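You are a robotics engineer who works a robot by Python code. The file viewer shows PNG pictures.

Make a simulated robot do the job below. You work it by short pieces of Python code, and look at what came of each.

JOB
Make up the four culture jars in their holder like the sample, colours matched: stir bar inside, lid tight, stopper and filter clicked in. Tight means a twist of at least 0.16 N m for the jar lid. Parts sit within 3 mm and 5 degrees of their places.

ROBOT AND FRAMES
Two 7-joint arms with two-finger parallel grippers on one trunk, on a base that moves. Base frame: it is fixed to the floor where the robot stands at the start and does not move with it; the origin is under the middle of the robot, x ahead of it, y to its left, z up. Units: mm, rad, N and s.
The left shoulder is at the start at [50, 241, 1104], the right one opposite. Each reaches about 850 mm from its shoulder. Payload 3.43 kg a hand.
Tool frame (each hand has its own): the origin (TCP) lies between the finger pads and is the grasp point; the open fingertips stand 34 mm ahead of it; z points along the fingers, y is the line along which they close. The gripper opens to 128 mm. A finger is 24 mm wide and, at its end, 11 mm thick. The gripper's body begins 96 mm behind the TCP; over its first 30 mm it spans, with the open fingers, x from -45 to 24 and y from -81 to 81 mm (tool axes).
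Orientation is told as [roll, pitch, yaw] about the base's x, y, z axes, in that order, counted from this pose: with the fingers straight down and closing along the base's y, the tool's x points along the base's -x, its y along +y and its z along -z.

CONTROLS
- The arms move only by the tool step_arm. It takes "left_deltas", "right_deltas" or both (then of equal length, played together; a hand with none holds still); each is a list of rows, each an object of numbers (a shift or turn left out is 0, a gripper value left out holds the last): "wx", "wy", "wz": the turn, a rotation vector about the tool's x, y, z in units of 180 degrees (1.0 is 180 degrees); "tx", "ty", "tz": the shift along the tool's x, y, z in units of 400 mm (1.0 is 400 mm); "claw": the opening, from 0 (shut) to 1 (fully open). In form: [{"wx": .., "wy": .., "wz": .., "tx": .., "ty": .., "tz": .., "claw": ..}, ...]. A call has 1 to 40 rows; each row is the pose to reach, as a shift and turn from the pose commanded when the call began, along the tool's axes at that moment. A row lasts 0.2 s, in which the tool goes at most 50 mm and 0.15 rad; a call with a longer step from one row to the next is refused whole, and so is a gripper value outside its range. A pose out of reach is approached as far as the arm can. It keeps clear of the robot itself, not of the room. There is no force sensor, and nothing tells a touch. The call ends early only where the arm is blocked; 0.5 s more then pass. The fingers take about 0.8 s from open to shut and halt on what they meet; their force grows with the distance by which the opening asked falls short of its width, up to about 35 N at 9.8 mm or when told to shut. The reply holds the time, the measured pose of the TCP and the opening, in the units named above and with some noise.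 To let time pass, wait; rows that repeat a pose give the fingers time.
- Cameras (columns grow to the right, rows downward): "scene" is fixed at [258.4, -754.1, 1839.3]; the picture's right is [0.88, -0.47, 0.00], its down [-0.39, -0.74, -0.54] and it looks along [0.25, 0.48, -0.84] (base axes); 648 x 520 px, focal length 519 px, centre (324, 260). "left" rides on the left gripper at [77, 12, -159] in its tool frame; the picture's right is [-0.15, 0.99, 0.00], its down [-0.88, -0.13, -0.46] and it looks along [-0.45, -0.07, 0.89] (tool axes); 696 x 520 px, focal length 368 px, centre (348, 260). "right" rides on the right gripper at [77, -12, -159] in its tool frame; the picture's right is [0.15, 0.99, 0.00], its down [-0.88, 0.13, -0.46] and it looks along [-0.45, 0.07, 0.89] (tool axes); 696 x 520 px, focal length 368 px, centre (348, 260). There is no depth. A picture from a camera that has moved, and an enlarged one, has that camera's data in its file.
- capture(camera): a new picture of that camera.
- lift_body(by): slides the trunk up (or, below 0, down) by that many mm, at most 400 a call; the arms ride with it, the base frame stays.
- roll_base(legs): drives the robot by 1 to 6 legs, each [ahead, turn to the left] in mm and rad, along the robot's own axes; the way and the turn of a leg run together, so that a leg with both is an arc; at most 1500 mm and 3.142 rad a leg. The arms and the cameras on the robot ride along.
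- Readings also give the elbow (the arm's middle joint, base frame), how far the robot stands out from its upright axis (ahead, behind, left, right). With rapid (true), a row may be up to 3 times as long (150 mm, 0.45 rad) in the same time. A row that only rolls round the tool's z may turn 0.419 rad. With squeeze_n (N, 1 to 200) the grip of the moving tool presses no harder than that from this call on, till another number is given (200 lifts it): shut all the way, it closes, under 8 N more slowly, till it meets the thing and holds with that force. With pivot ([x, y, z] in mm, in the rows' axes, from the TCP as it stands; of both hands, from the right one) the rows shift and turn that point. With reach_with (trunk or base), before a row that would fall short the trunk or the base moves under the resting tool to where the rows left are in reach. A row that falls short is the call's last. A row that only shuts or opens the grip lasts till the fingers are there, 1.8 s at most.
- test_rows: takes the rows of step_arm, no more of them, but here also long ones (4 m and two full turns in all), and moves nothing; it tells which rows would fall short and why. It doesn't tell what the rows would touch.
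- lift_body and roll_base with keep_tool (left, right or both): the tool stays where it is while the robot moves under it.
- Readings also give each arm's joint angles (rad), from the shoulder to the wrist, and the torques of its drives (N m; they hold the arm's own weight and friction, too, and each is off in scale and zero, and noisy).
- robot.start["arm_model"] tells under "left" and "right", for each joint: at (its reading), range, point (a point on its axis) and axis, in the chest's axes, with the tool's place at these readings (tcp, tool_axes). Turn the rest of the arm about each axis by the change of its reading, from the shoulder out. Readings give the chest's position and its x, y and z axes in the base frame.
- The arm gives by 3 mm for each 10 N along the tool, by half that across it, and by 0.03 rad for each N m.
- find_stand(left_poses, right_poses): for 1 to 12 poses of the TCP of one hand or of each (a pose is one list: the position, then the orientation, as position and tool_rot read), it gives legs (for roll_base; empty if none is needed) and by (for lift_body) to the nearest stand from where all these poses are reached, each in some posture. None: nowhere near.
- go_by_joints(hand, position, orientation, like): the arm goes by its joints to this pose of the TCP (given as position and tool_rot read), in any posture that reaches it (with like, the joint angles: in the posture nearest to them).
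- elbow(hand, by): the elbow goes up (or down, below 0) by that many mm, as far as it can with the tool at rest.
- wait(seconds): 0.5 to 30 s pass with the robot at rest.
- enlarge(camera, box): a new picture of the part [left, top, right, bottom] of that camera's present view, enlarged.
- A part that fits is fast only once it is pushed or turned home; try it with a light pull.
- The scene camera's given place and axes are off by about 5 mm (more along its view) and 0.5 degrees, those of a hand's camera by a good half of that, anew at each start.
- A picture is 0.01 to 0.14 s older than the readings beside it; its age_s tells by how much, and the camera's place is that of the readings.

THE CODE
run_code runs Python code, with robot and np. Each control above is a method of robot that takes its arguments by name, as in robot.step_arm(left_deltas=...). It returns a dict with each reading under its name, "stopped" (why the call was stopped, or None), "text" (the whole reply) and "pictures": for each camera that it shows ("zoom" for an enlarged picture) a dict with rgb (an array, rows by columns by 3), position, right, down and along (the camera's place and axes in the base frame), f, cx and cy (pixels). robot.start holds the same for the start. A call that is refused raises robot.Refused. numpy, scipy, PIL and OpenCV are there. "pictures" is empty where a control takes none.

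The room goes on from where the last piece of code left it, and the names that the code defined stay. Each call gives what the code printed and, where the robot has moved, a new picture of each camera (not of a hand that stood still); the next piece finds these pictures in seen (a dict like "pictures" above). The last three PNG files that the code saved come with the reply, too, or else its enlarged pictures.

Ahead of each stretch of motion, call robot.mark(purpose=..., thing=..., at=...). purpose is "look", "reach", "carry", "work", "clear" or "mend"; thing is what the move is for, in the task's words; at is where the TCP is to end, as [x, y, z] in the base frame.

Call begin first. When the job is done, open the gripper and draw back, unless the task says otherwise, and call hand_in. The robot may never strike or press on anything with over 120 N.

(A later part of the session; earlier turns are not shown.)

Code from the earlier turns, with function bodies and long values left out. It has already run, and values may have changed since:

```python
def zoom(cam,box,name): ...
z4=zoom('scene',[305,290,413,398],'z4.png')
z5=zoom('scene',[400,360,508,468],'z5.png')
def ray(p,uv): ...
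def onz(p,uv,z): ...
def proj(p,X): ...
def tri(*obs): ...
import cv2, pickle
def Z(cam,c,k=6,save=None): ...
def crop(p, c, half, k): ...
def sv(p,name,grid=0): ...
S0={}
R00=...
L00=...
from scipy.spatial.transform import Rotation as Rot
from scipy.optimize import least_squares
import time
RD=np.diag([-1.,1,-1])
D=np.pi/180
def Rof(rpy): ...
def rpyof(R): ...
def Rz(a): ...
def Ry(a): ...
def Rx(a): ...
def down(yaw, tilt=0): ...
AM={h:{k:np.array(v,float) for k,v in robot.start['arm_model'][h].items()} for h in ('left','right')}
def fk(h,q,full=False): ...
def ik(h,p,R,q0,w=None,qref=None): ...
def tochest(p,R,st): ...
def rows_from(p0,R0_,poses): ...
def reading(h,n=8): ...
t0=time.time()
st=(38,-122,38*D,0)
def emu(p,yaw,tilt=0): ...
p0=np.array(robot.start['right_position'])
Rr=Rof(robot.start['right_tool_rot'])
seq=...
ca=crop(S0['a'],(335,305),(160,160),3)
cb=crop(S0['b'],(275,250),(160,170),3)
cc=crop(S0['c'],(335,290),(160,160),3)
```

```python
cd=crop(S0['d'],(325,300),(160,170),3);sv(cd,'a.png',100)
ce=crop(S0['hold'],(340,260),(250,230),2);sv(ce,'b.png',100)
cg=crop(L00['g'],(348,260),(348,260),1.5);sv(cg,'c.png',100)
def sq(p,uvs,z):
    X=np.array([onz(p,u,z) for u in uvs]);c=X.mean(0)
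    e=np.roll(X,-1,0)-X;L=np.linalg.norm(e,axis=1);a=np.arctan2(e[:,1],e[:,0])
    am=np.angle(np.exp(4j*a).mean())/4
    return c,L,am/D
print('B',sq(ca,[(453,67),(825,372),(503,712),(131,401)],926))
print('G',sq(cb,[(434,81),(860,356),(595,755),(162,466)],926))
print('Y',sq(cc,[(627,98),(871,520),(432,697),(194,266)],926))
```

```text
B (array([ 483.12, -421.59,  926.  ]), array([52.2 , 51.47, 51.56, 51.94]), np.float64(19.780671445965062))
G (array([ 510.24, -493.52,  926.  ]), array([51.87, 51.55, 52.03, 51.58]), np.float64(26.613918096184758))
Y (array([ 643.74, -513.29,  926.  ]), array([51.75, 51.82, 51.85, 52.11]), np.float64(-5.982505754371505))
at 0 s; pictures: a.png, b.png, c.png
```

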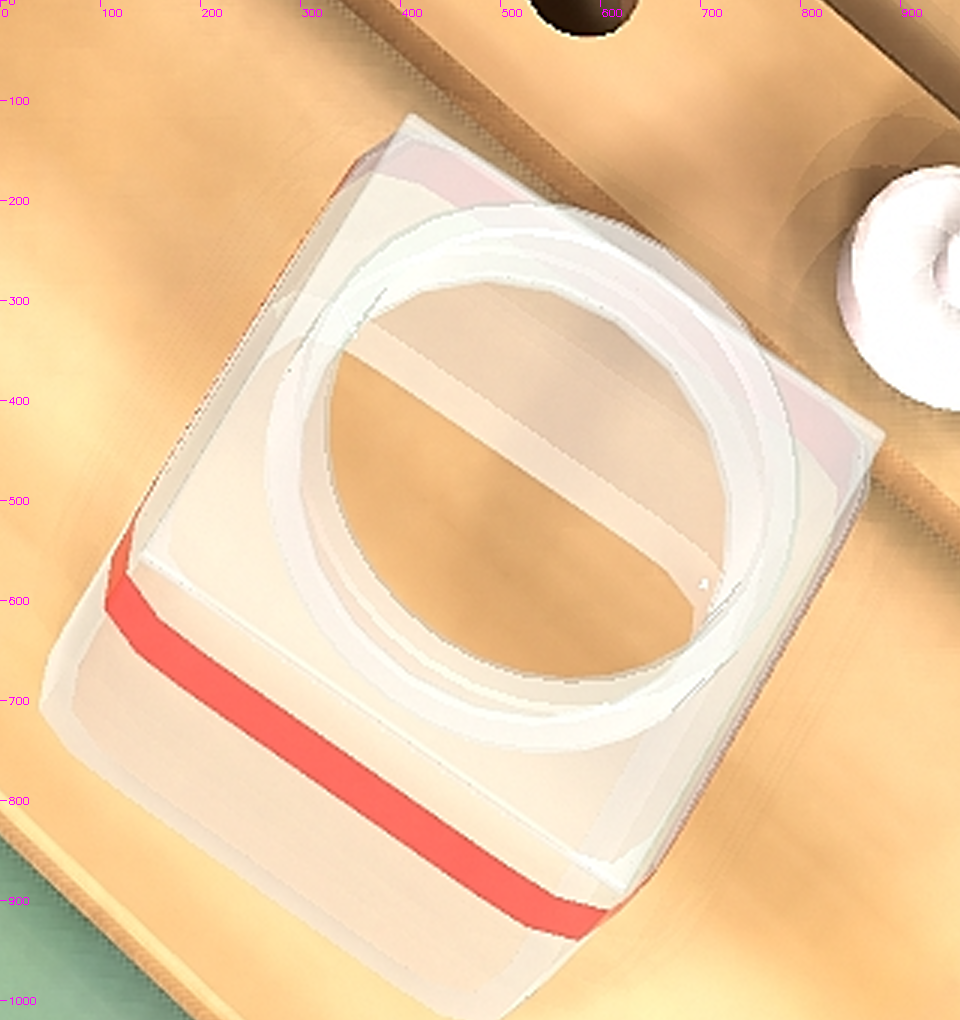

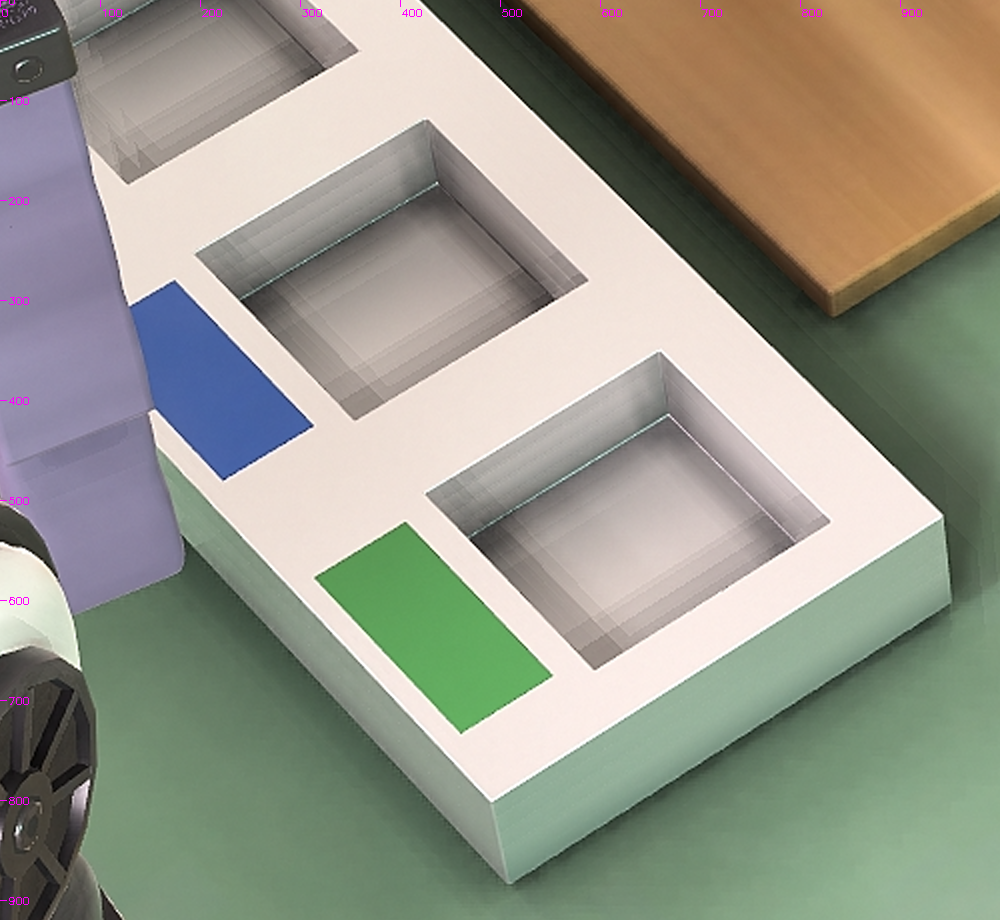

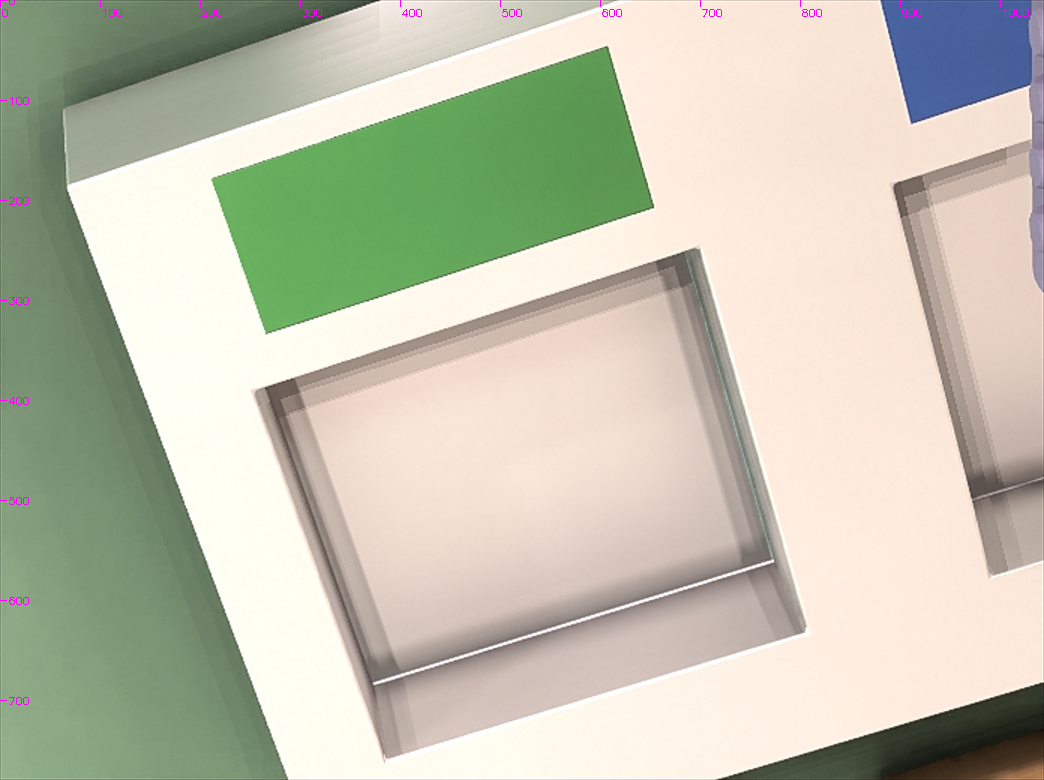

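```python
print('R',sq(cd,[(411,113),(887,436),(624,893),(139,559)],926))
def camR(p):
    M=np.array([p['right'],p['down'],p['along']],float).T
    U,_,Vt=np.linalg.svd(M);return U@Vt
CAL={c:np.zeros(6) for c in ('scene','left','right')}   # shift (mm) and turn (rad) in the camera's own axes
VIEW={}
def vkey(cam,p): return (cam,)+tuple(np.round(p['position'],1))
def fix(cam,p,cal=None,view=None):
    c=np.array(CAL[cam] if cal is None else cal)
    v=VIEW.get(vkey(cam,p),np.zeros(6)) if view is None else view
    R=camR(p);q=dict(p)
    pos=np.array(p['position'])+R@c[:3];R2=R@Rot.from_rotvec(c[3:]).as_matrix()
    if cam!='scene':
        piv=pos+R[:,2]*177
        Rv=Rot.from_rotvec(v[3:]).as_matrix();pos=piv+Rv@(pos-piv)+v[:3];R2=Rv@R2
    q['position']=pos;q['right'],q['down'],q['along']=R2.T
    return q
OBS=[]
def ob(cam,p,d,s=1.0):
    pp={k:v for k,v in p.items() if k!='rgb'}
    for n,uv in d.items(): OBS.append((n,cam,pp,np.array(uv,float),s))
ob('scene',ce,dict(gl_nr=(461,733),gl_fr=(552,676),gl_fl=(405,522),gl_nl=(315,577),G_nr=(595,669),G_fr=(830,522),G_fl=(660,351),G_nl=(426,494),G_flb=(668,414),H_nr=(494,801),H_nrb=(510,884),B_nr=(356,419),B_fr=(588,280),bl_fr=(313,426),B_fl=(427,120),B_nl=(195,253),H_fr=(942,517)),1.5)
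ob('left',cg,dict(gl_nr=(212,179),gl_fr=(266,334),gl_fl=(654,208),gl_nl=(607,46),G_nr=(251,390),G_fr=(385,761),G_fl=(807,632),G_nl=(698,245),G_flb=(774,561),H_nr=(68,187),H_nrb=(63,109),bl_fr=(911,123),B_nr=(891,184),B_fr=(991,577)),1.5)
sv(crop(R00['hold'],(348,260),(348,260),1.5),'a.png',100)
sv(crop(R00['bar'],(348,260),(348,260),1.5),'b.png',100)
sv(crop(R00['jar'],(348,260),(348,260),1.5),'c.png',100)
```

```text
R (array([ 550.69, -653.35,  926.  ]), array([51.9 , 51.81, 51.78, 52.38]), np.float64(25.90143977080035))
at 0 s; pictures: a.png, b.png, c.png
```

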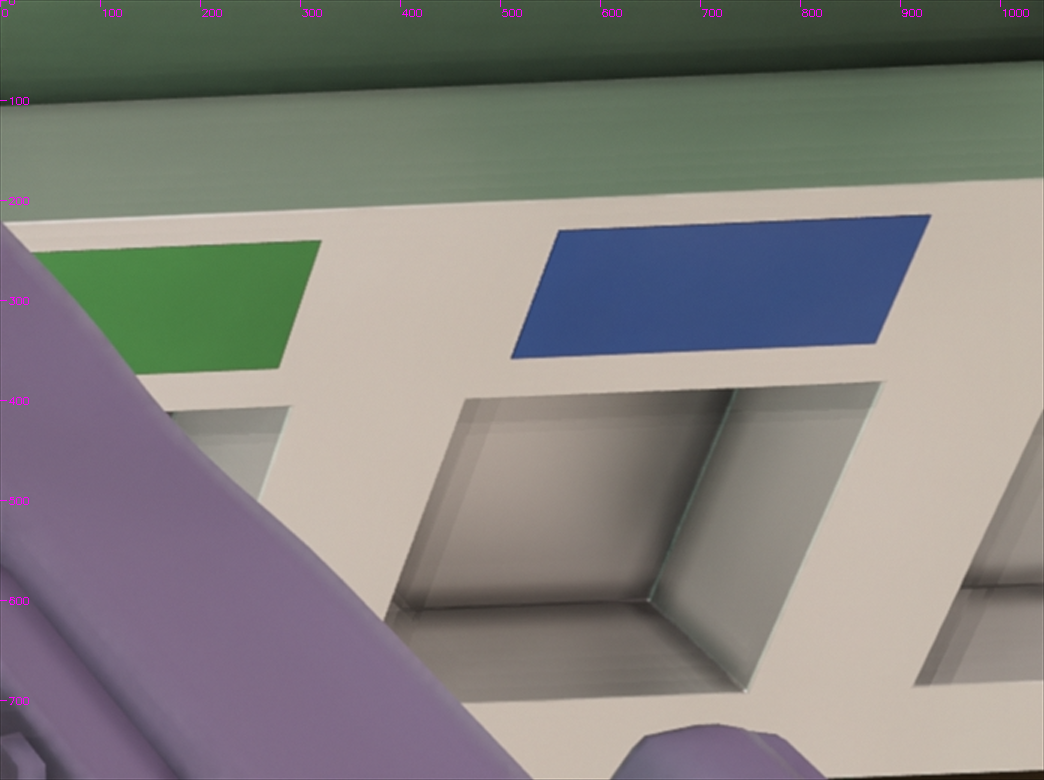

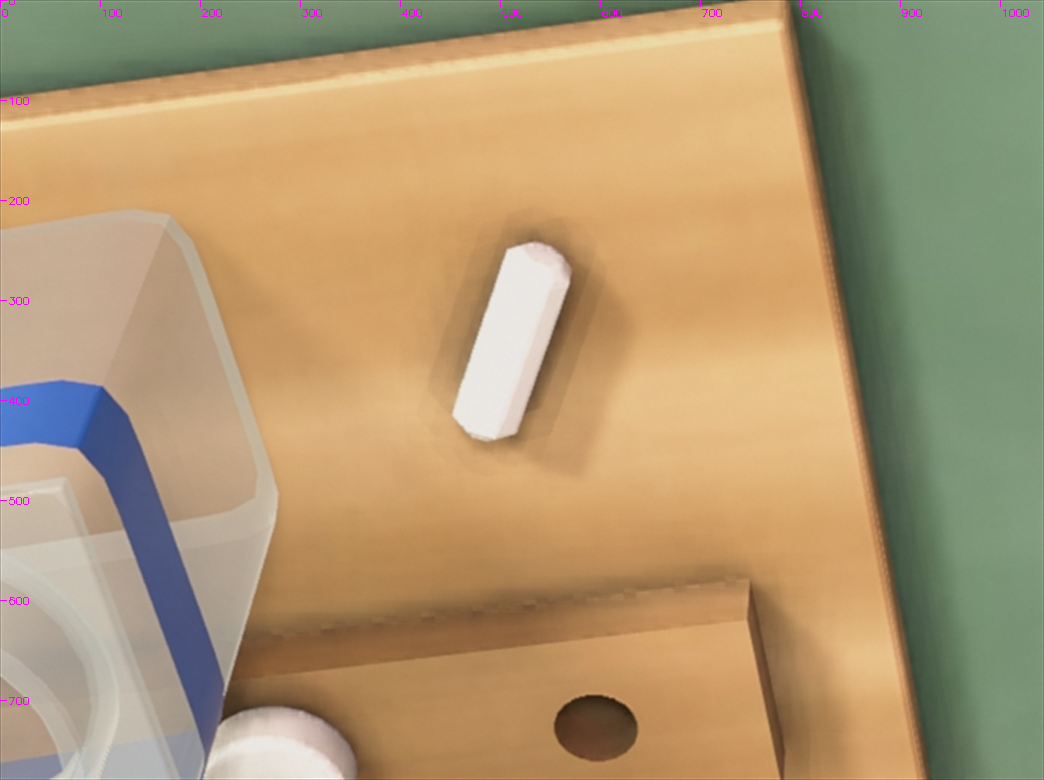

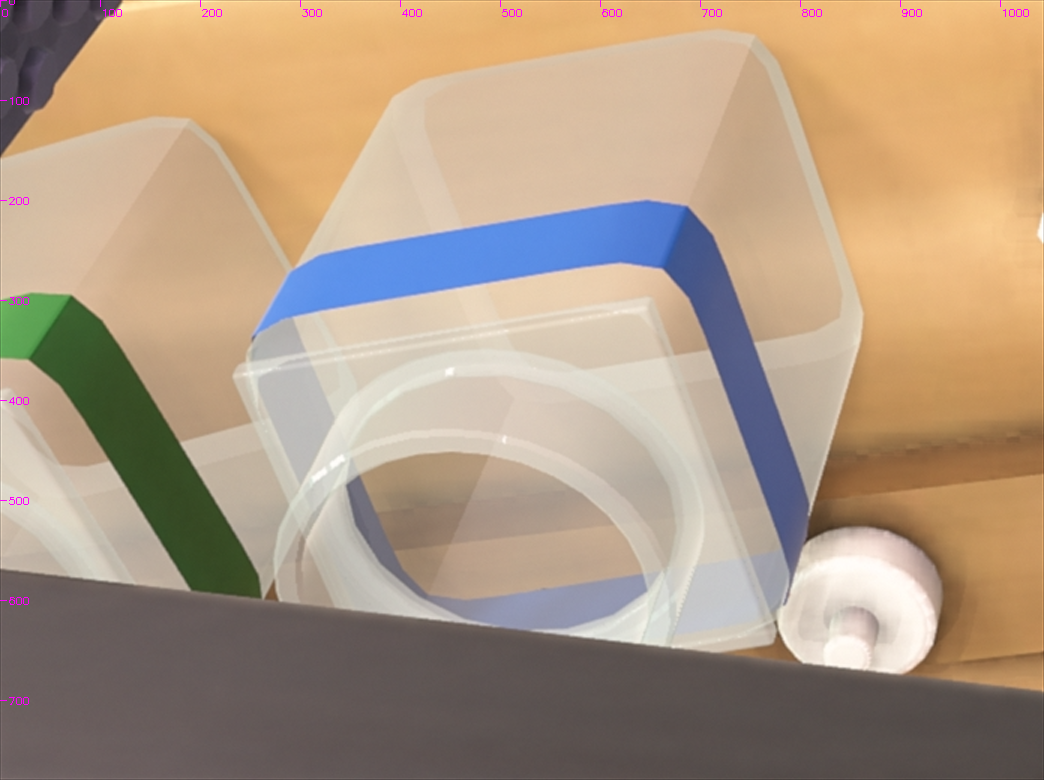

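```python
k15=lambda p: crop(p,(348,260),(348,260),1.5)
ob('right',k15(R00['hold']),dict(gl_nl=(321,240),gl_fl=(279,368),G_nl=(291,405),bl_fr=(511,359),B_nr=(465,398),B_fl=(746,692),B_nl=(885,380)),1.5)
ob('right',k15(R00['bar']),dict(h1=(596,728),b1=(512,341)),1.5)
ob('right',k15(R00['jar']),dict(jB_nr=(234,376),jB_nl=(648,304),jB_fl=(773,644),f1=(847,653),jBband_nl_t=(662,267),jBband_nl_b=(688,207),jB_nl_bot=(754,36)),2)
ob('scene',ca,dict(jB_nr=(503,712),jB_nl=(131,401),jB_fl=(453,67),jB_fr=(825,372),f1=(714,53)),3)
ob('scene',cb,dict(f2=(806,169)),2)
ob('left',L00['jar'],dict(jB_nl=(95,203),jBband_nl_t=(125,179),jBband_nl_b=(181,140),jB_nl_bot=(338,33)),2)
ob('left',L00['rack'],dict(h2=(449,184),h3=(135,322),f2=(237,302),f1=(571,155)),1.5)
def blob(p,uv,r=30,dark=True,thr=None):
    g=p['rgb'].astype(float).mean(2);u,v=int(uv[0]),int(uv[1])
    a,b=max(v-r,0),max(u-r,0);w=g[a:v+r+1,b:u+r+1]
    bg=np.median(np.r_[w[0],w[-1],w[:,0],w[:,-1]]);fg=np.median(g[v-2:v+3,u-2:u+3])
    t=(bg+fg)/2 if thr is None else fg+(bg-fg)*thr
    m=((w<t) if dark else (w>t)).astype(np.uint8)
    n,lab=cv2.connectedComponents(m);l=lab[v-a,u-b]
    cs,_=cv2.findContours((lab==l).astype(np.uint8),cv2.RETR_EXTERNAL,cv2.CHAIN_APPROX_NONE)
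    c=max(cs,key=len);e=cv2.fitEllipse(cv2.convexHull(c)) if len(cv2.convexHull(c))>4 else cv2.fitEllipse(c)
    return np.array([e[0][0]+b+0.5,e[0][1]+a+0.5]),e[1]
for n,k,uv in [('h1','a',(246,108)),('h2','a',(407,250)),('h3','b',(580,401))]:
    X=onz(z4,uv,879);c,e=blob(S0[k],proj(S0[k],X),26,thr=0.7);print(n,c,e);ob('scene',S0[k],{n:c},0.7)
ob('scene',z4,dict(b1=(143,209)),1.5)
PTS={}
PLANES={'H':[n for n in 'gl_nr gl_fr gl_fl gl_nl G_nr G_fr G_fl G_nl H_nr B_nr B_fr bl_fr B_fl B_nl H_fr'.split()],'rack':['h1','h2','h3'],'ftop':['f1','f2'],'sh':['jB_nr','jB_nl','jB_fl','jB_fr']}
EXTRA=[]
def BA(verbose=True):
    names=sorted({o[0] for o in OBS});views=sorted({vkey(o[1],o[2]) for o in OBS if o[1]!='scene'})
    for n in names:
        if n not in PTS:
            os_=[(fix(o[1],o[2]),o[3]) for o in OBS if o[0]==n]
            PTS[n]=tri(*os_)[0] if len({tuple(np.round(o[0]['position'])) for o in os_})>1 else onz(*os_[0],890)
    pl=list(PLANES);cams=list(CAL)
    x0=np.r_[np.concatenate([CAL[c] for c in cams]),np.concatenate([VIEW.get(v,np.zeros(6)) for v in views]),np.concatenate([PTS[n] for n in names]),[np.mean([PTS[n][2] for n in PLANES[k] if n in PTS]) for k in pl]]
    ni={n:i for i,n in enumerate(names)};vi={v:i for i,v in enumerate(views)}
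    groups={}
    for j,o in enumerate(OBS): groups.setdefault(vkey(o[1],o[2]),[]).append(j)
    G=[(k,OBS[js[0]][2],np.array([ni[OBS[j][0]] for j in js]),np.array([[(OBS[j][3][0]-OBS[j][2]['cx'])/OBS[j][2]['f'],(OBS[j][3][1]-OBS[j][2]['cy'])/OBS[j][2]['f']] for j in js]),np.array([OBS[j][2]['f']/OBS[j][4] for j in js]),js) for k,js in groups.items()]
    def un(x):
        a=18;b=a+6*len(views);c=b+3*len(names)
        return x[:a].reshape(3,6),x[a:b].reshape(-1,6),x[b:c].reshape(-1,3),x[c:]
    def res(x,parts=False):
        C,V,X,Zs=un(x);r=[]
        for k,p,idx,uv,w,js in G:
            q=fix(k[0],p,C[cams.index(k[0])],V[vi[k]] if k in vi else np.zeros(6))
            v=X[idx]-q['position'];a=v@q['along']
            r.append(((np.stack([v@q['right']/a,v@q['down']/a],1)-uv)*w[:,None]).ravel())
        if parts: return r
        r.append(C[0]/[3,3,6,.005,.005,.005]);r.append((C[1:]/[1.8,1.8,3,.003,.003,.003]).ravel())
        r.append((V/[.5,.5,.5,.0012,.0012,.0012]).ravel())
        for k,z in zip(pl,Zs): r.append(np.array([(X[ni[n],2]-z)/0.15 for n in PLANES[k] if n in ni]))
        r.append((X[:,2]-890)/500)
        for f in EXTRA: r.append(f(dict(zip(cams,C)),dict(zip(names,X))))
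        return np.concatenate(r)
    s=least_squares(res,x0,x_scale='jac',loss='soft_l1',f_scale=2.0)
    C,V,X,Zs=un(s.x)
    for c,v in zip(cams,C): CAL[c]=v
    for k,v in zip(views,V): VIEW[k]=v
    for n,v in zip(names,X): PTS[n]=v
    cov=np.linalg.pinv(s.jac.T@s.jac);sd=np.sqrt(np.diag(cov))
    if verbose:
        for i,c in enumerate(cams): print(c,CAL[c][:3],CAL[c][3:]/D,'sd',sd[6*i:6*i+3],sd[6*i+3:6*i+6]/D)
        print('planes',dict(zip(pl,np.round(Zs,1).tolist())),'cost',round(s.cost,1),len(s.fun))
        for (k,p,idx,uv,w,js),r in zip(G,res(s.x,True)):
            e=np.linalg.norm(r.reshape(-1,2),axis=1)
            bad=[(OBS[j][0],round(float(v),1)) for j,v in zip(js,e) if v>3]
            if bad: print('bad',k[0],np.array(k[1:]),bad)
    return s
s=BA()
for n in sorted(PTS): print(n,PTS[n])
```

```text
h1 [311.59  95.24] (31.379671096801758, 34.8753547668457)
h2 [512.68 271.74] (33.21641540527344, 36.495361328125)
h3 [487.83 250.68] (34.82695007324219, 38.38414001464844)
scene [ 1.36 -1.33 -2.39] [-0.04  0.08  0.52] sd [2.45 2.35 4.81] [0.12 0.13 0.14]
left [-0.81 -0.48 -0.83] [0.01 0.13 0.02] sd [1.7  1.42 2.16] [0.14 0.13 0.12]
right [ 0.67 -0.03  1.5 ] [ 0.11 -0.02 -0.05] sd [1.47 1.41 2.13] [0.14 0.13 0.12]
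planes {'H': 886.5, 'rack': 875.7, 'ftop': 891.0, 'sh': 932.0} cost 16.0 214
B_fl [497.66 121.44 886.5 ]
B_fr [508.93  65.53 886.51]
B_nl [441.51 110.4  886.46]
B_nr [452.96  54.11 886.45]
G_fl [513.71  41.78 886.47]
G_flb [513.2   41.49 867.57]
G_fr [524.97 -14.16 886.5 ]
G_nl [457.59  30.5  886.42]
G_nr [468.93 -25.6  886.49]
H_fr [544.64 -23.6  886.48]
H_nr [438.86 -44.66 886.4 ]
H_nrb [438.78 -44.65 858.93]
b1 [ 462.23 -360.91  870.44]
bl_fr [445.32  56.73 886.54]
f1 [ 535.83 -387.33  890.96]
f2 [ 562.68 -476.66  891.06]
gl_fl [451.65  25.58 886.53]
gl_fr [461.4  -22.95 886.5 ]
gl_nl [430.37  21.21 886.49]
gl_nr [440.2  -27.18 886.48]
h1 [ 522.75 -342.66  875.66]
h2 [ 549.36 -431.98  875.65]
h3 [ 575.98 -521.25  875.69]
jB_fl [ 499.   -391.49  932.  ]
jB_fr [ 515.65 -440.61  931.96]
jB_nl [ 450.16 -408.6   931.89]
jB_nl_bot [ 449.37 -408.43  870.25]
jB_nr [ 467.4  -457.2   931.98]
jBband_nl_b [ 449.58 -408.31  911.69]
jBband_nl_t [ 449.84 -408.65  924.53]
at 0 s; pictures: none, as the robot has not moved
```

```python
robot.mark(purpose='reach',thing='culture jars',at=[471,-205,1098])
r=robot.roll_base(legs=[[0,-1.269],[128,0],[0,1.932]])
print(r['text'])
```

```text
clock: 9.0
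left_position: [362.2, 62.7, 1102.6]
left_tool_rot: [-0.001, 0.0, 0.638]
left_opening: 127.9
left_joint angles: [1.96, 0.042, -1.262, 1.426, -1.208, 1.925, -1.63]
left_joint torques: [12.44, 1.68, 5.0, -1.87, 0.04, 0.07, 0.0]
left_elbow: [167.8, 262.9, 1224.9]
right_position: [470.6, -217.9, 1097.9]
right_tool_rot: [-0.001, 0.0, 0.634]
right_opening: 127.8
right_joint angles: [-0.01, 2.016, 0.623, 2.079, -0.866, 1.815, -2.395]
right_joint torques: [4.97, 6.99, 4.73, -3.59, -0.01, 0.03, 0.0]
right_elbow: [400.5, -499.2, 1243.9]
trunk travel left (down, up): [-275.0, 126.0]
robot x, y, heading: [42.6, -121.4, 0.642]
stands out: [415.0, 280.0, 299.0, 589.0]
chest position: [39.2, -123.5, 1102.6]
chest axes: [[0.8038, 0.5949, 0.0001], [-0.5949, 0.8038, 0.0001], [0.0, -0.0001, 1.0]]
at 9 s; pictures: scene, right, left
```

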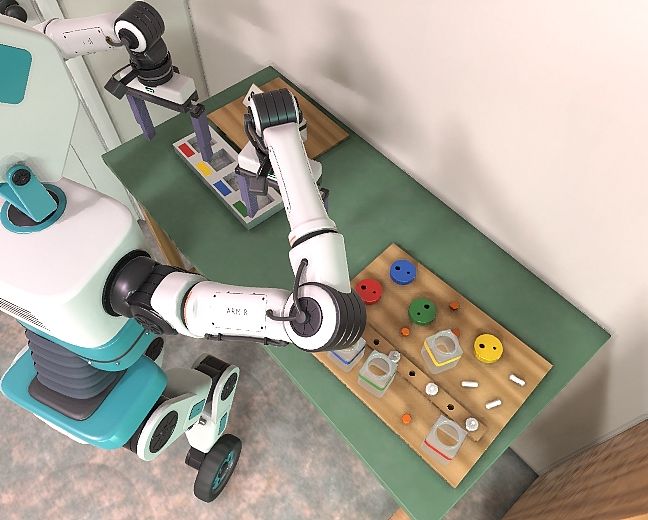

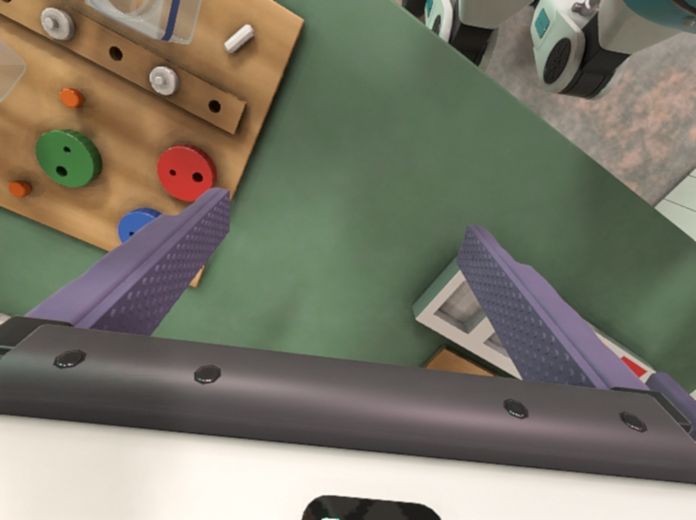

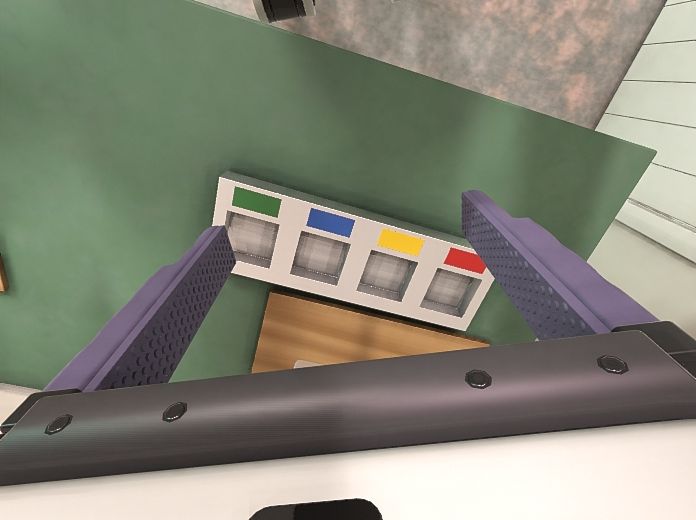

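```python
from scipy.ndimage import map_coordinates, gaussian_filter
LAST={}
def note(r):
    for h in ('left','right'):
        LAST[h]=dict(p=np.array(r[h+'_position'],float),R=Rof(r[h+'_tool_rot']),o=r[h+'_opening'],q=np.array(r[h+'_joint angles']),tq=np.array(r[h+'_joint torques']))
    LAST['chest']=np.array(r['chest position']);LAST['cax']=np.array(r['chest axes']).T;LAST['t']=r['clock']
note(r)
def cap(cam): return robot.capture(camera=cam)['pictures'][cam]
def ZW(cam,X,k=6,save=None):
    p=fix(cam,cap(cam));return Z(cam,proj(p,X),k,save)
def edgepts(img,a,b,w,n=30,lo=0.12,hi=0.88):
    a=np.array(a,float);b=np.array(b,float);d=(b-a)/np.linalg.norm(b-a);nn=np.array([-d[1],d[0]])
    s=np.arange(-w,w+.01,0.5);out=[]
    for t in np.linspace(lo,hi,n):
        c=a+(b-a)*t;P_=c[None]+s[:,None]*nn[None]-0.5
        if P_[:,0].min()<1 or P_[:,1].min()<1 or P_[:,0].max()>img.shape[1]-2 or P_[:,1].max()>img.shape[0]-2: continue
        v=np.stack([map_coordinates(img[...,k],[P_[:,1],P_[:,0]],order=1) for k in range(3)],1)
        g=np.linalg.norm(np.gradient(v,axis=0),axis=1);i=np.argmax(g)
        j=slice(max(i-3,0),i+4);out.append(c+nn*(s[j]@g[j]**2/np.sum(g[j]**2)))
    return np.array(out)
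def fitline(P_):
    best=None;rng=np.random.default_rng(0)
    for _ in range(60):
        i,j=rng.choice(len(P_),2,replace=False);d=P_[i]-P_[j];n=np.array([-d[1],d[0]])/np.linalg.norm(d)
        m=np.abs((P_-P_[i])@n)<0.8
        if best is None or m.sum()>best.sum(): best=m
    Q=P_[best];c=Q.mean(0);n=np.linalg.svd(Q-c)[2][1]
    return np.r_[n,-n@c],best.mean()
def quad(p,uvs,w=12):
    img=gaussian_filter(p['rgb'].astype(float),(1,1,0));uvs=np.array(uvs,float)
    for ww in (w,4):
        Ls=[]
        for i in range(4):
            E=edgepts(img,uvs[i],uvs[(i+1)%4],ww)
            Ls.append(fitline(E) if len(E)>8 else (None,0))
        ok=[]
        for i in range(4):
            (l1,q1),(l2,q2)=Ls[i-1],Ls[i]
            if min(q1,q2)>0.6: x=np.cross(l1,l2);uvs[i]=x[:2]/x[2];ok.append(True)
            else: ok.append(False)
    return uvs,ok
Hstep=np.array(PTS['B_fr'])-PTS['G_fr'];Hstep[2]=0
for i,c in enumerate('gbyr'):
    for k in ('nr','fr','fl','nl'):
        PTS.setdefault(c+'l_'+k,PTS['gl_'+k]+i*Hstep);PTS.setdefault(c.upper()+'_'+k,PTS['G_'+k]+i*Hstep)
def seequad(cam,pre,k=6,w=14,use=(0,1,2,3),p=None,add=True):
    ns=[pre+'_'+x for x in ('nr','fr','fl','nl')];X=np.array([PTS[n] for n in ns])
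    if p is None: p=ZW(cam,X.mean(0),k)
    u0=proj(fix(cam,p),X);u,ok=quad(p,u0,w)
    d={ns[i]:u[i] for i in use if ok[i]}
    if add: ob(cam,p,d,1.0)
    print(cam,pre,{n[-2:]:np.round(v-u0[ns.index(n)],1).tolist() for n,v in d.items()})
    im=p['rgb'].copy()
    for v in d.values(): cv2.circle(im,(int(v[0]),int(v[1])),5,(255,0,255),1)
    return im
ims=[seequad('left','gl'),seequad('left','bl'),seequad('left','yl'),seequad('left','rl',use=(0,1))]
ims+=[seequad('left','yl',p=L00['y']),seequad('left','rl',p=L00['r'],w=20)]
def mosaic(ims,cols=3,s=0.5):
    ims=[cv2.resize(i['rgb'] if isinstance(i,dict) else i,(int(696*s),int(520*s)),interpolation=cv2.INTER_AREA) for i in ims]
    while len(ims)%cols: ims.append(np.zeros_like(ims[0]))
    return np.vstack([np.hstack(ims[i:i+cols]) for i in range(0,len(ims),cols)])
sv(mosaic(ims),'a.png')
R1=dict(h1=Z('right',(205,95)),h2=Z('right',(110,65)),lidR=Z('right',(185,175)),lidG=Z('right',(60,160)),H=Z('right',(450,305)),b1=Z('right',(245,45)),st=Z('right',(60,90)))
sv(mosaic([R1[k] for k in ('h1','h2','lidR','lidG')],2,1),'b.png',100)
sv(R1['H'],'c.png',100)
```

```text
left gl {'nr': [-5.8, 8.7], 'fr': [-5.4, 10.1], 'fl': [-4.8, 8.7], 'nl': [-4.6, 8.4]}
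left bl {'nr': [-5.2, 7.0], 'fr': [-5.0, 8.3], 'fl': [-4.8, 7.0], 'nl': [-4.4, 6.6]}
left yl {'nr': [-5.6, 5.1], 'fr': [-5.4, 6.4], 'fl': [-5.0, 5.3], 'nl': [-4.4, 4.6]}
left rl {'nr': [-6.1, 3.5], 'fr': [-6.0, 4.5]}
left yl {'nr': [-1.2, -0.6], 'fr': [-1.0, 0.9], 'fl': [-0.5, 0.5], 'nl': [0.1, -0.6]}
left rl {'nr': [-1.9, -0.3], 'fr': [-1.8, 0.9], 'fl': [-1.4, 0.4], 'nl': [-0.5, -0.6]}
at 9 s; pictures: a.png, b.png, c.png
```

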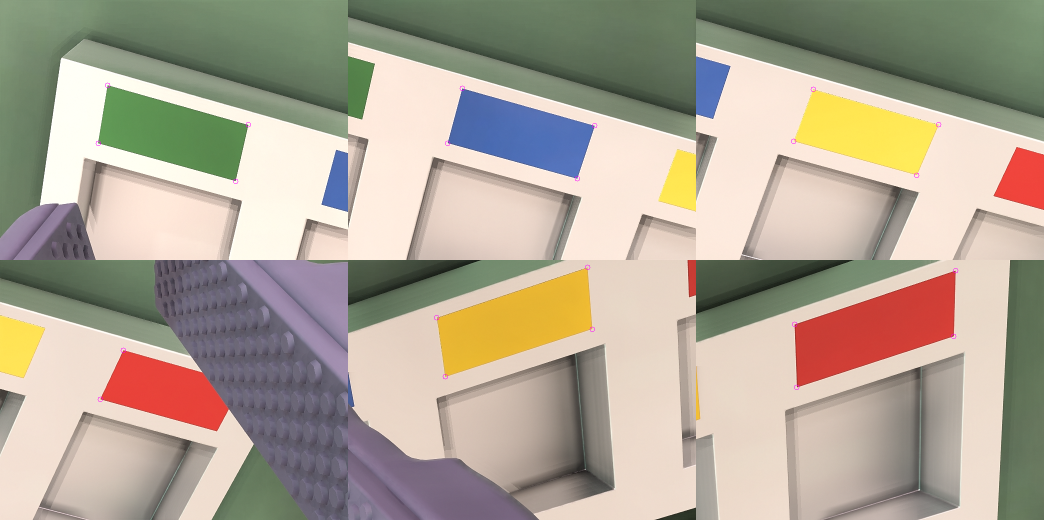

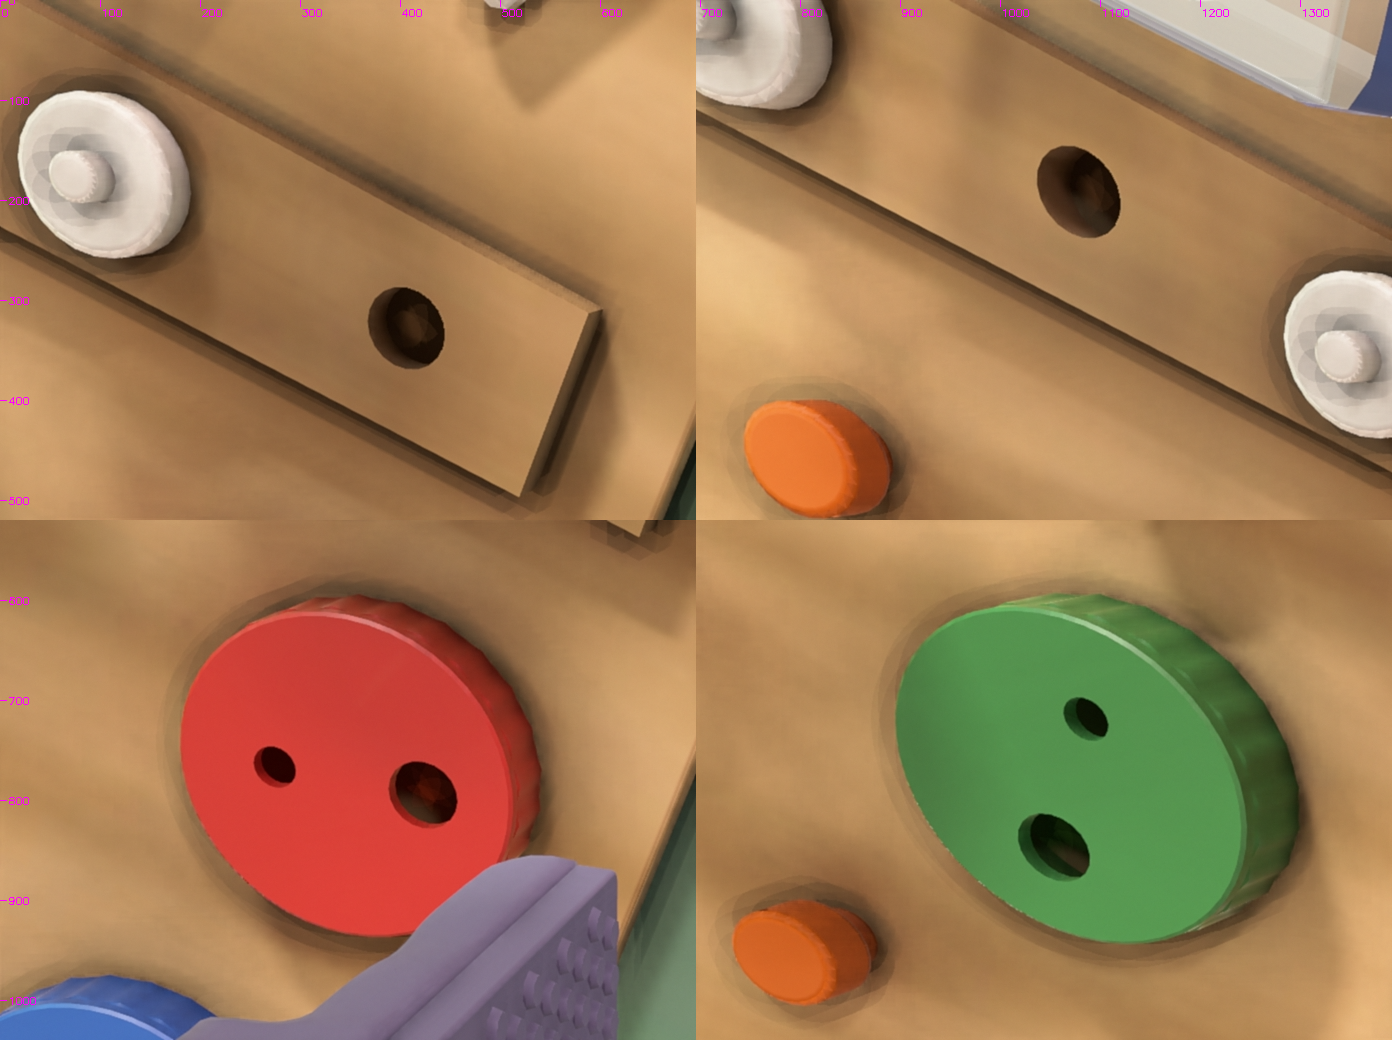

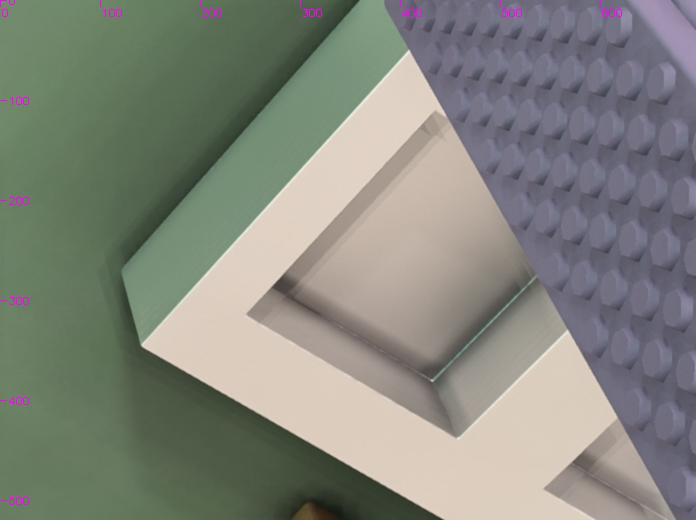

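```python
ob('right',R1['h1'],dict(h1=(406.5,328),f1=(74,176)),1)
ob('right',R1['h2'],dict(h2=(382.5,191.5),f1=(644,356),st1=(100,459)),1)
ob('right',R1['lidR'],dict(LRb=(423,274),LRs=(274.5,246)),1)
ob('right',R1['lidG'],dict(LGb=(358,327),LGs=(389.5,199),st2=(86,436)),1)
ob('right',R1['H'],dict(H_fr=(141,346),G_fr=(246,315),G_fl=(458,438),G_flb=(433,381),G_nr=(436,111),B_fr=(543,489)),1.2)
se=crop(S0['e'],(330,260),(260,220),2);sf=crop(S0['f'],(300,290),(250,220),2);sg=crop(S0['g'],(324,260),(324,260),1.6)
sv(se,'a.png',100);sv(sf,'b.png',100);sv(sg,'c.png',100)
```

```text
at 9 s; pictures: a.png, b.png, c.png
```

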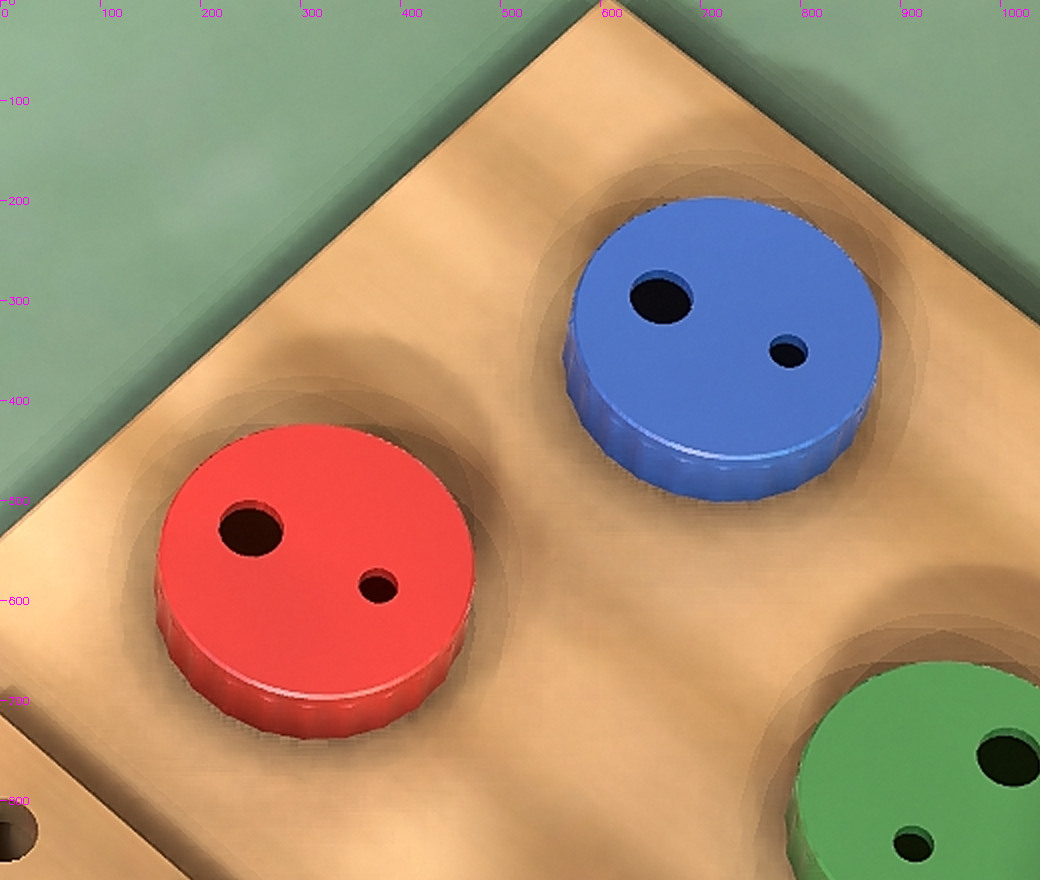

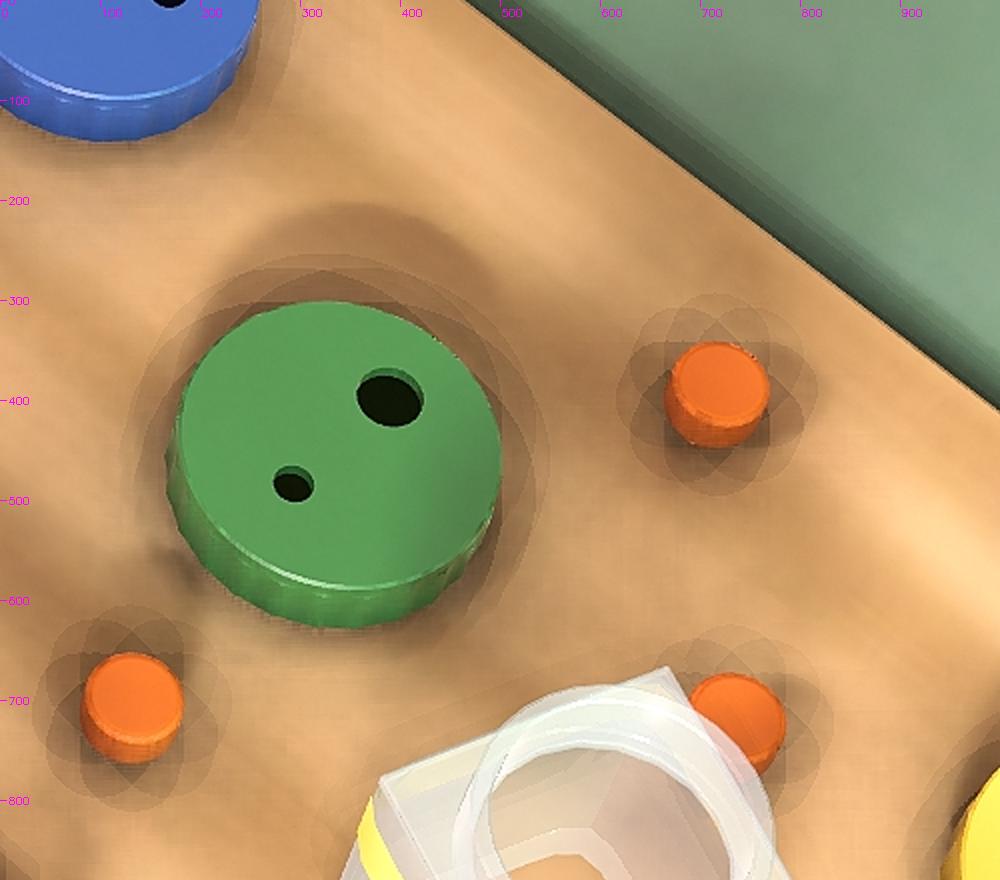

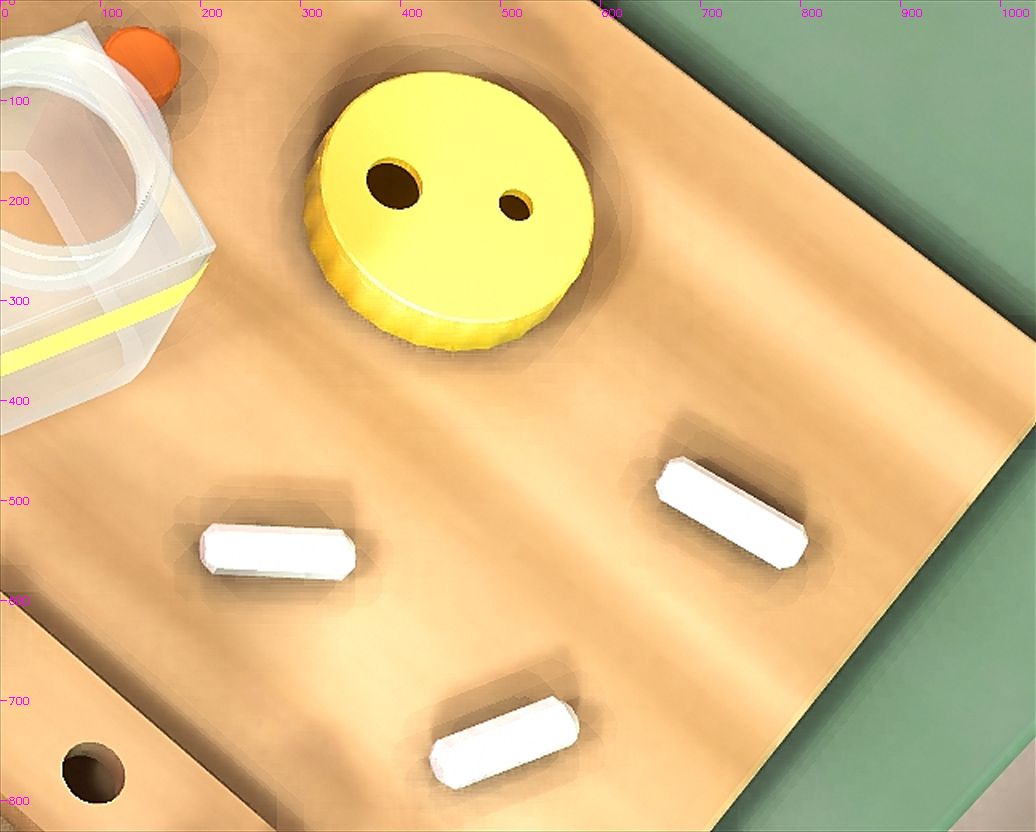

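```python
ob('scene',se,dict(LRb=(251.5,528.5),LRs=(378.5,586),LBb=(661.5,297),LBs=(789,351)),1.2)
ob('scene',sf,dict(LGb=(390.5,397.5),LGs=(294,484),st1=(133,696),st2=(719,383),st3=(738,716)),1.2)
ob('scene',sg,dict(LYb=(395,183),LYs=(516.5,205),b2=(278,551),b3=(505,743),b4=(732,513),h4=(93.5,773)),1.2)
PLANES['H']+=[c+'l_'+k for c in 'byr' for k in ('nr','fr','fl','nl')]
PLANES['lid']=['LRb','LRs','LGb','LGs','LBb','LBs','LYb','LYs'];PLANES['st']=['st1','st2','st3','st4'];PLANES['bar']=['b1','b2','b3','b4'];PLANES['rack'].append('h4')
ob('scene',z5,dict(st4=(96,279),f4=(414,300),f3=(219,133)),1.5);PLANES['ftop']+=['f3','f4']
s=BA()
for n in sorted(PTS):
    if n[1:3] not in ('l_',) : print(n,PTS[n])
for k in 'RGBY': print(k,np.linalg.norm(PTS['L'+k+'b']-PTS['L'+k+'s']))
# left viewing pose
def lookpose(cam_pos,az,pitch):
    z=np.array([np.cos(az)*np.cos(pitch),np.sin(az)*np.cos(pitch),-np.sin(pitch)])
    x=np.array([0,0,1.])-z*z[2];x/=np.linalg.norm(x);R=np.stack([x,np.cross(z,x),z],1)
    return np.array(cam_pos,float)-R@np.array([77,12,-159.]),R
MOUNT={'left':(np.array([77,12,-159.]),),'right':(np.array([77,-12,-159.]),)}
for h in MOUNT:
    p=robot.start['pictures'][h];Rt=Rof(robot.start[h+'_tool_rot'])
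    MOUNT[h]=(Rt.T@(p['position']-np.array(robot.start[h+'_position'])),Rt.T@camR(p));print(MOUNT[h])
def camat(h,p,R):
    t,Rc=MOUNT[h];M=R@Rc
    return fix(h,dict(position=p+R@t,right=M[:,0],down=M[:,1],along=M[:,2],f=367.9,cx=348,cy=260),view=np.zeros(6))
POCK={c:PTS['G_nr']*0+(PTS['G_nr']+PTS['G_fl']+PTS['G_fr']+PTS['G_nl'])/4+(PTS[c.lower()+'l_nr']+PTS[c.lower()+'l_fr']-PTS['gl_nr']-PTS['gl_fr'])/2 for c in 'GBYR'}
print(POCK)
pl,Rl=lookpose((135,385,1085),-34*D,12*D);print(pl,rpyof(Rl))
c=camat('left',pl,Rl)
for k in 'GBYR': print(k,proj(c,POCK[k]),proj(c,POCK[k]+[0,0,62]),proj(c,POCK[k]+[0,0,110]),np.linalg.norm(POCK[k]+[0,0,62]-c['position']))
def tc(p,R): return LAST['cax'].T@(np.array(p,float)-LAST['chest']),LAST['cax'].T@R
print(ik('left',*tc(pl,Rl),LAST['left']['q']))
print(robot.test_rows(left_deltas=rows_from(LAST['left']['p'],LAST['left']['R'],[(pl,Rl)]))['text'])
```

```text
scene [ 2.35 -1.46 -6.6 ] [-0.02  0.17  0.47] sd [2.31 2.27 4.68] [0.11 0.11 0.12]
left [ 0.99 -0.34  0.63] [-0.09  0.22  0.09] sd [1.05 1.19 1.86] [0.12 0.12 0.11]
right [1.95 0.46 1.82] [ 0.12 -0.09 -0.05] sd [1.47 1.2  1.88] [0.11 0.1  0.11]
planes {'H': 882.9, 'rack': 871.8, 'ftop': 887.2, 'sh': 928.5, 'lid': 878.0, 'st': 878.1, 'bar': 866.3} cost 23.9 398
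B_fl [501.   124.79 882.93]
B_fr [512.44  68.68 882.93]
B_nl [444.45 113.72 882.89]
B_nr [455.95  57.14 882.88]
G_fl [517.18  44.75 882.91]
G_flb [516.81  44.53 863.71]
G_fr [528.6  -11.61 882.93]
G_nl [460.6   33.36 882.87]
G_nr [472.02 -23.15 882.94]
H_fr [548.67 -20.94 882.92]
H_nr [441.73 -42.38 882.84]
H_nrb [441.74 -42.34 855.09]
LBb [ 683.64 -307.87  877.97]
LBs [ 697.73 -328.59  877.97]
LGb [ 685.95 -416.3   877.96]
LGs [ 661.79 -422.26  877.96]
LRb [ 593.04 -313.99  877.97]
LRs [ 606.89 -334.76  877.97]
LYb [ 732.89 -541.96  877.97]
LYs [ 752.03 -557.9   877.97]
R_fl [465.6  280.86 886.47]
R_fr [476.86 224.91 886.5 ]
R_nl [409.47 269.58 886.42]
R_nr [420.81 213.48 886.49]
Y_fl [481.64 201.17 886.47]
Y_fr [492.9  145.22 886.5 ]
Y_nl [425.51 189.89 886.42]
Y_nr [436.85 133.78 886.49]
b1 [ 465.39 -360.73  866.33]
b2 [ 668.35 -592.13  866.33]
b3 [ 684.03 -645.1   866.33]
b4 [ 754.16 -629.55  866.33]
f1 [ 539.55 -387.34  887.18]
f2 [ 566.65 -477.37  887.28]
f3 [ 592.59 -567.28  887.23]
f4 [ 620.29 -656.07  887.23]
h1 [ 526.32 -342.43  871.77]
h2 [ 553.22 -432.35  871.74]
h3 [ 580.09 -522.3   871.76]
h4 [ 606.99 -612.05  871.76]
jB_fl [ 502.38 -391.56  928.58]
jB_fr [ 519.14 -441.05  928.53]
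jB_nl [ 453.11 -408.77  928.46]
jB_nl_bot [ 452.48 -408.73  866.04]
jB_nr [ 470.48 -457.85  928.56]
jBband_nl_b [ 452.6  -408.52  907.96]
jBband_nl_t [ 452.84 -408.84  920.95]
st1 [ 615.36 -442.67  878.15]
st2 [ 737.77 -441.29  878.11]
st3 [ 703.09 -494.4   878.13]
st4 [ 521.16 -590.55  878.13]
R 24.962130674789663
G 24.88367246116434
B 25.051237793412074
Y 24.90415433523719
(array([  77.5 ,   12.47, -158.39]), array([[-0.15, -0.88, -0.45],
       [ 0.99, -0.13, -0.07],
       [-0.  , -0.45,  0.89]]))
(array([  77.79,  -11.94, -159.49]), array([[ 0.15, -0.88, -0.45],
       [ 0.99,  0.13,  0.07],
       [-0.  , -0.46,  0.89]]))
{'G': array([494.6 ,  10.84, 882.91]), 'B': array([478.34,  91.1 , 882.91]), 'Y': array([462.19, 171.27, 882.9 ]), 'R': array([446.01, 251.48, 882.9 ])}
[257.37 316.93 976.62] [-0.    1.36  2.55]
G [432.25 132.34] [432.22  85.02] [432.2  42.7] 535.9637444111398
B [396.98 155.73] [393.77 105.96] [390.87  60.82] 471.73431151253175
Y [354.87 183.63] [347.14 131.33] [340.01  83.11] 413.9348900511533
R [303.72 217.52] [289.37 162.76] [275.87 111.2 ] 365.35565385787874
(array([ 1.42,  1.51, -1.67,  1.94, -0.17,  0.77, -1.68]), np.float64(3.638381014444018e-05))
every row is in reach
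at 9 s; pictures: scene
```

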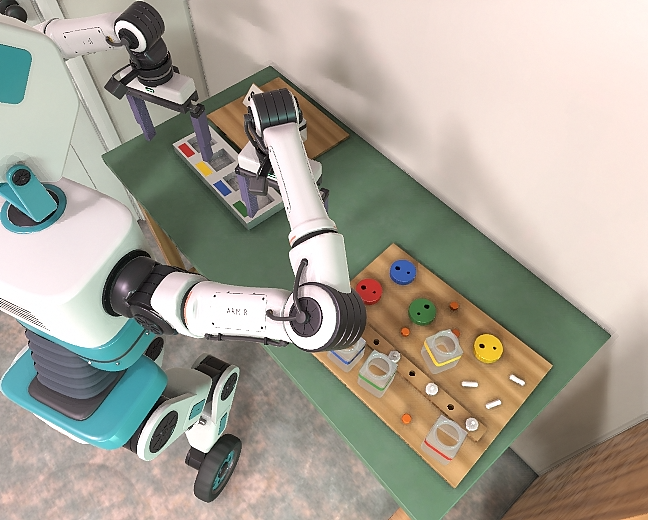

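```python
MOUNT={h:(np.array([77,s*12,-159.]),MOUNT[h][1]) for h,s in (('left',1),('right',-1))}
def toolcam(h,p,cal=None):
    t,Rc=MOUNT[h];q=dict(p);q['position']=t;q['right'],q['down'],q['along']=Rc.T
    return fix(h,q,cal,np.zeros(6))
ims=[]
for h,D0 in (('right',R00),('left',L00)):
    for k,s in (('fa',-1),('fb',1)):
        p=D0[k];im=p['rgb'].copy();c=toolcam(h,p,np.zeros(6))
        for x in (-12,12):
            u=proj(c,[[x,s*64,34],[x,s*64,14]]);cv2.circle(im,tuple(u[0].astype(int).tolist()),3,(255,255,0),1)
            print(h,k,x,u[0])
        ims.append(im)
sv(mosaic(ims,2,1),'a.png',100)
```

```text
right fa -12 [459.41 355.89]
right fa 12 [460.97 110.21]
right fb -12 [184.59 321.12]
right fb 12 [255.14  95.06]
left fa -12 [514.36 297.39]
left fa 12 [443.06  71.53]
left fb -12 [238.76 357.42]
left fb 12 [236.16 111.96]
at 9 s; pictures: a.png
```

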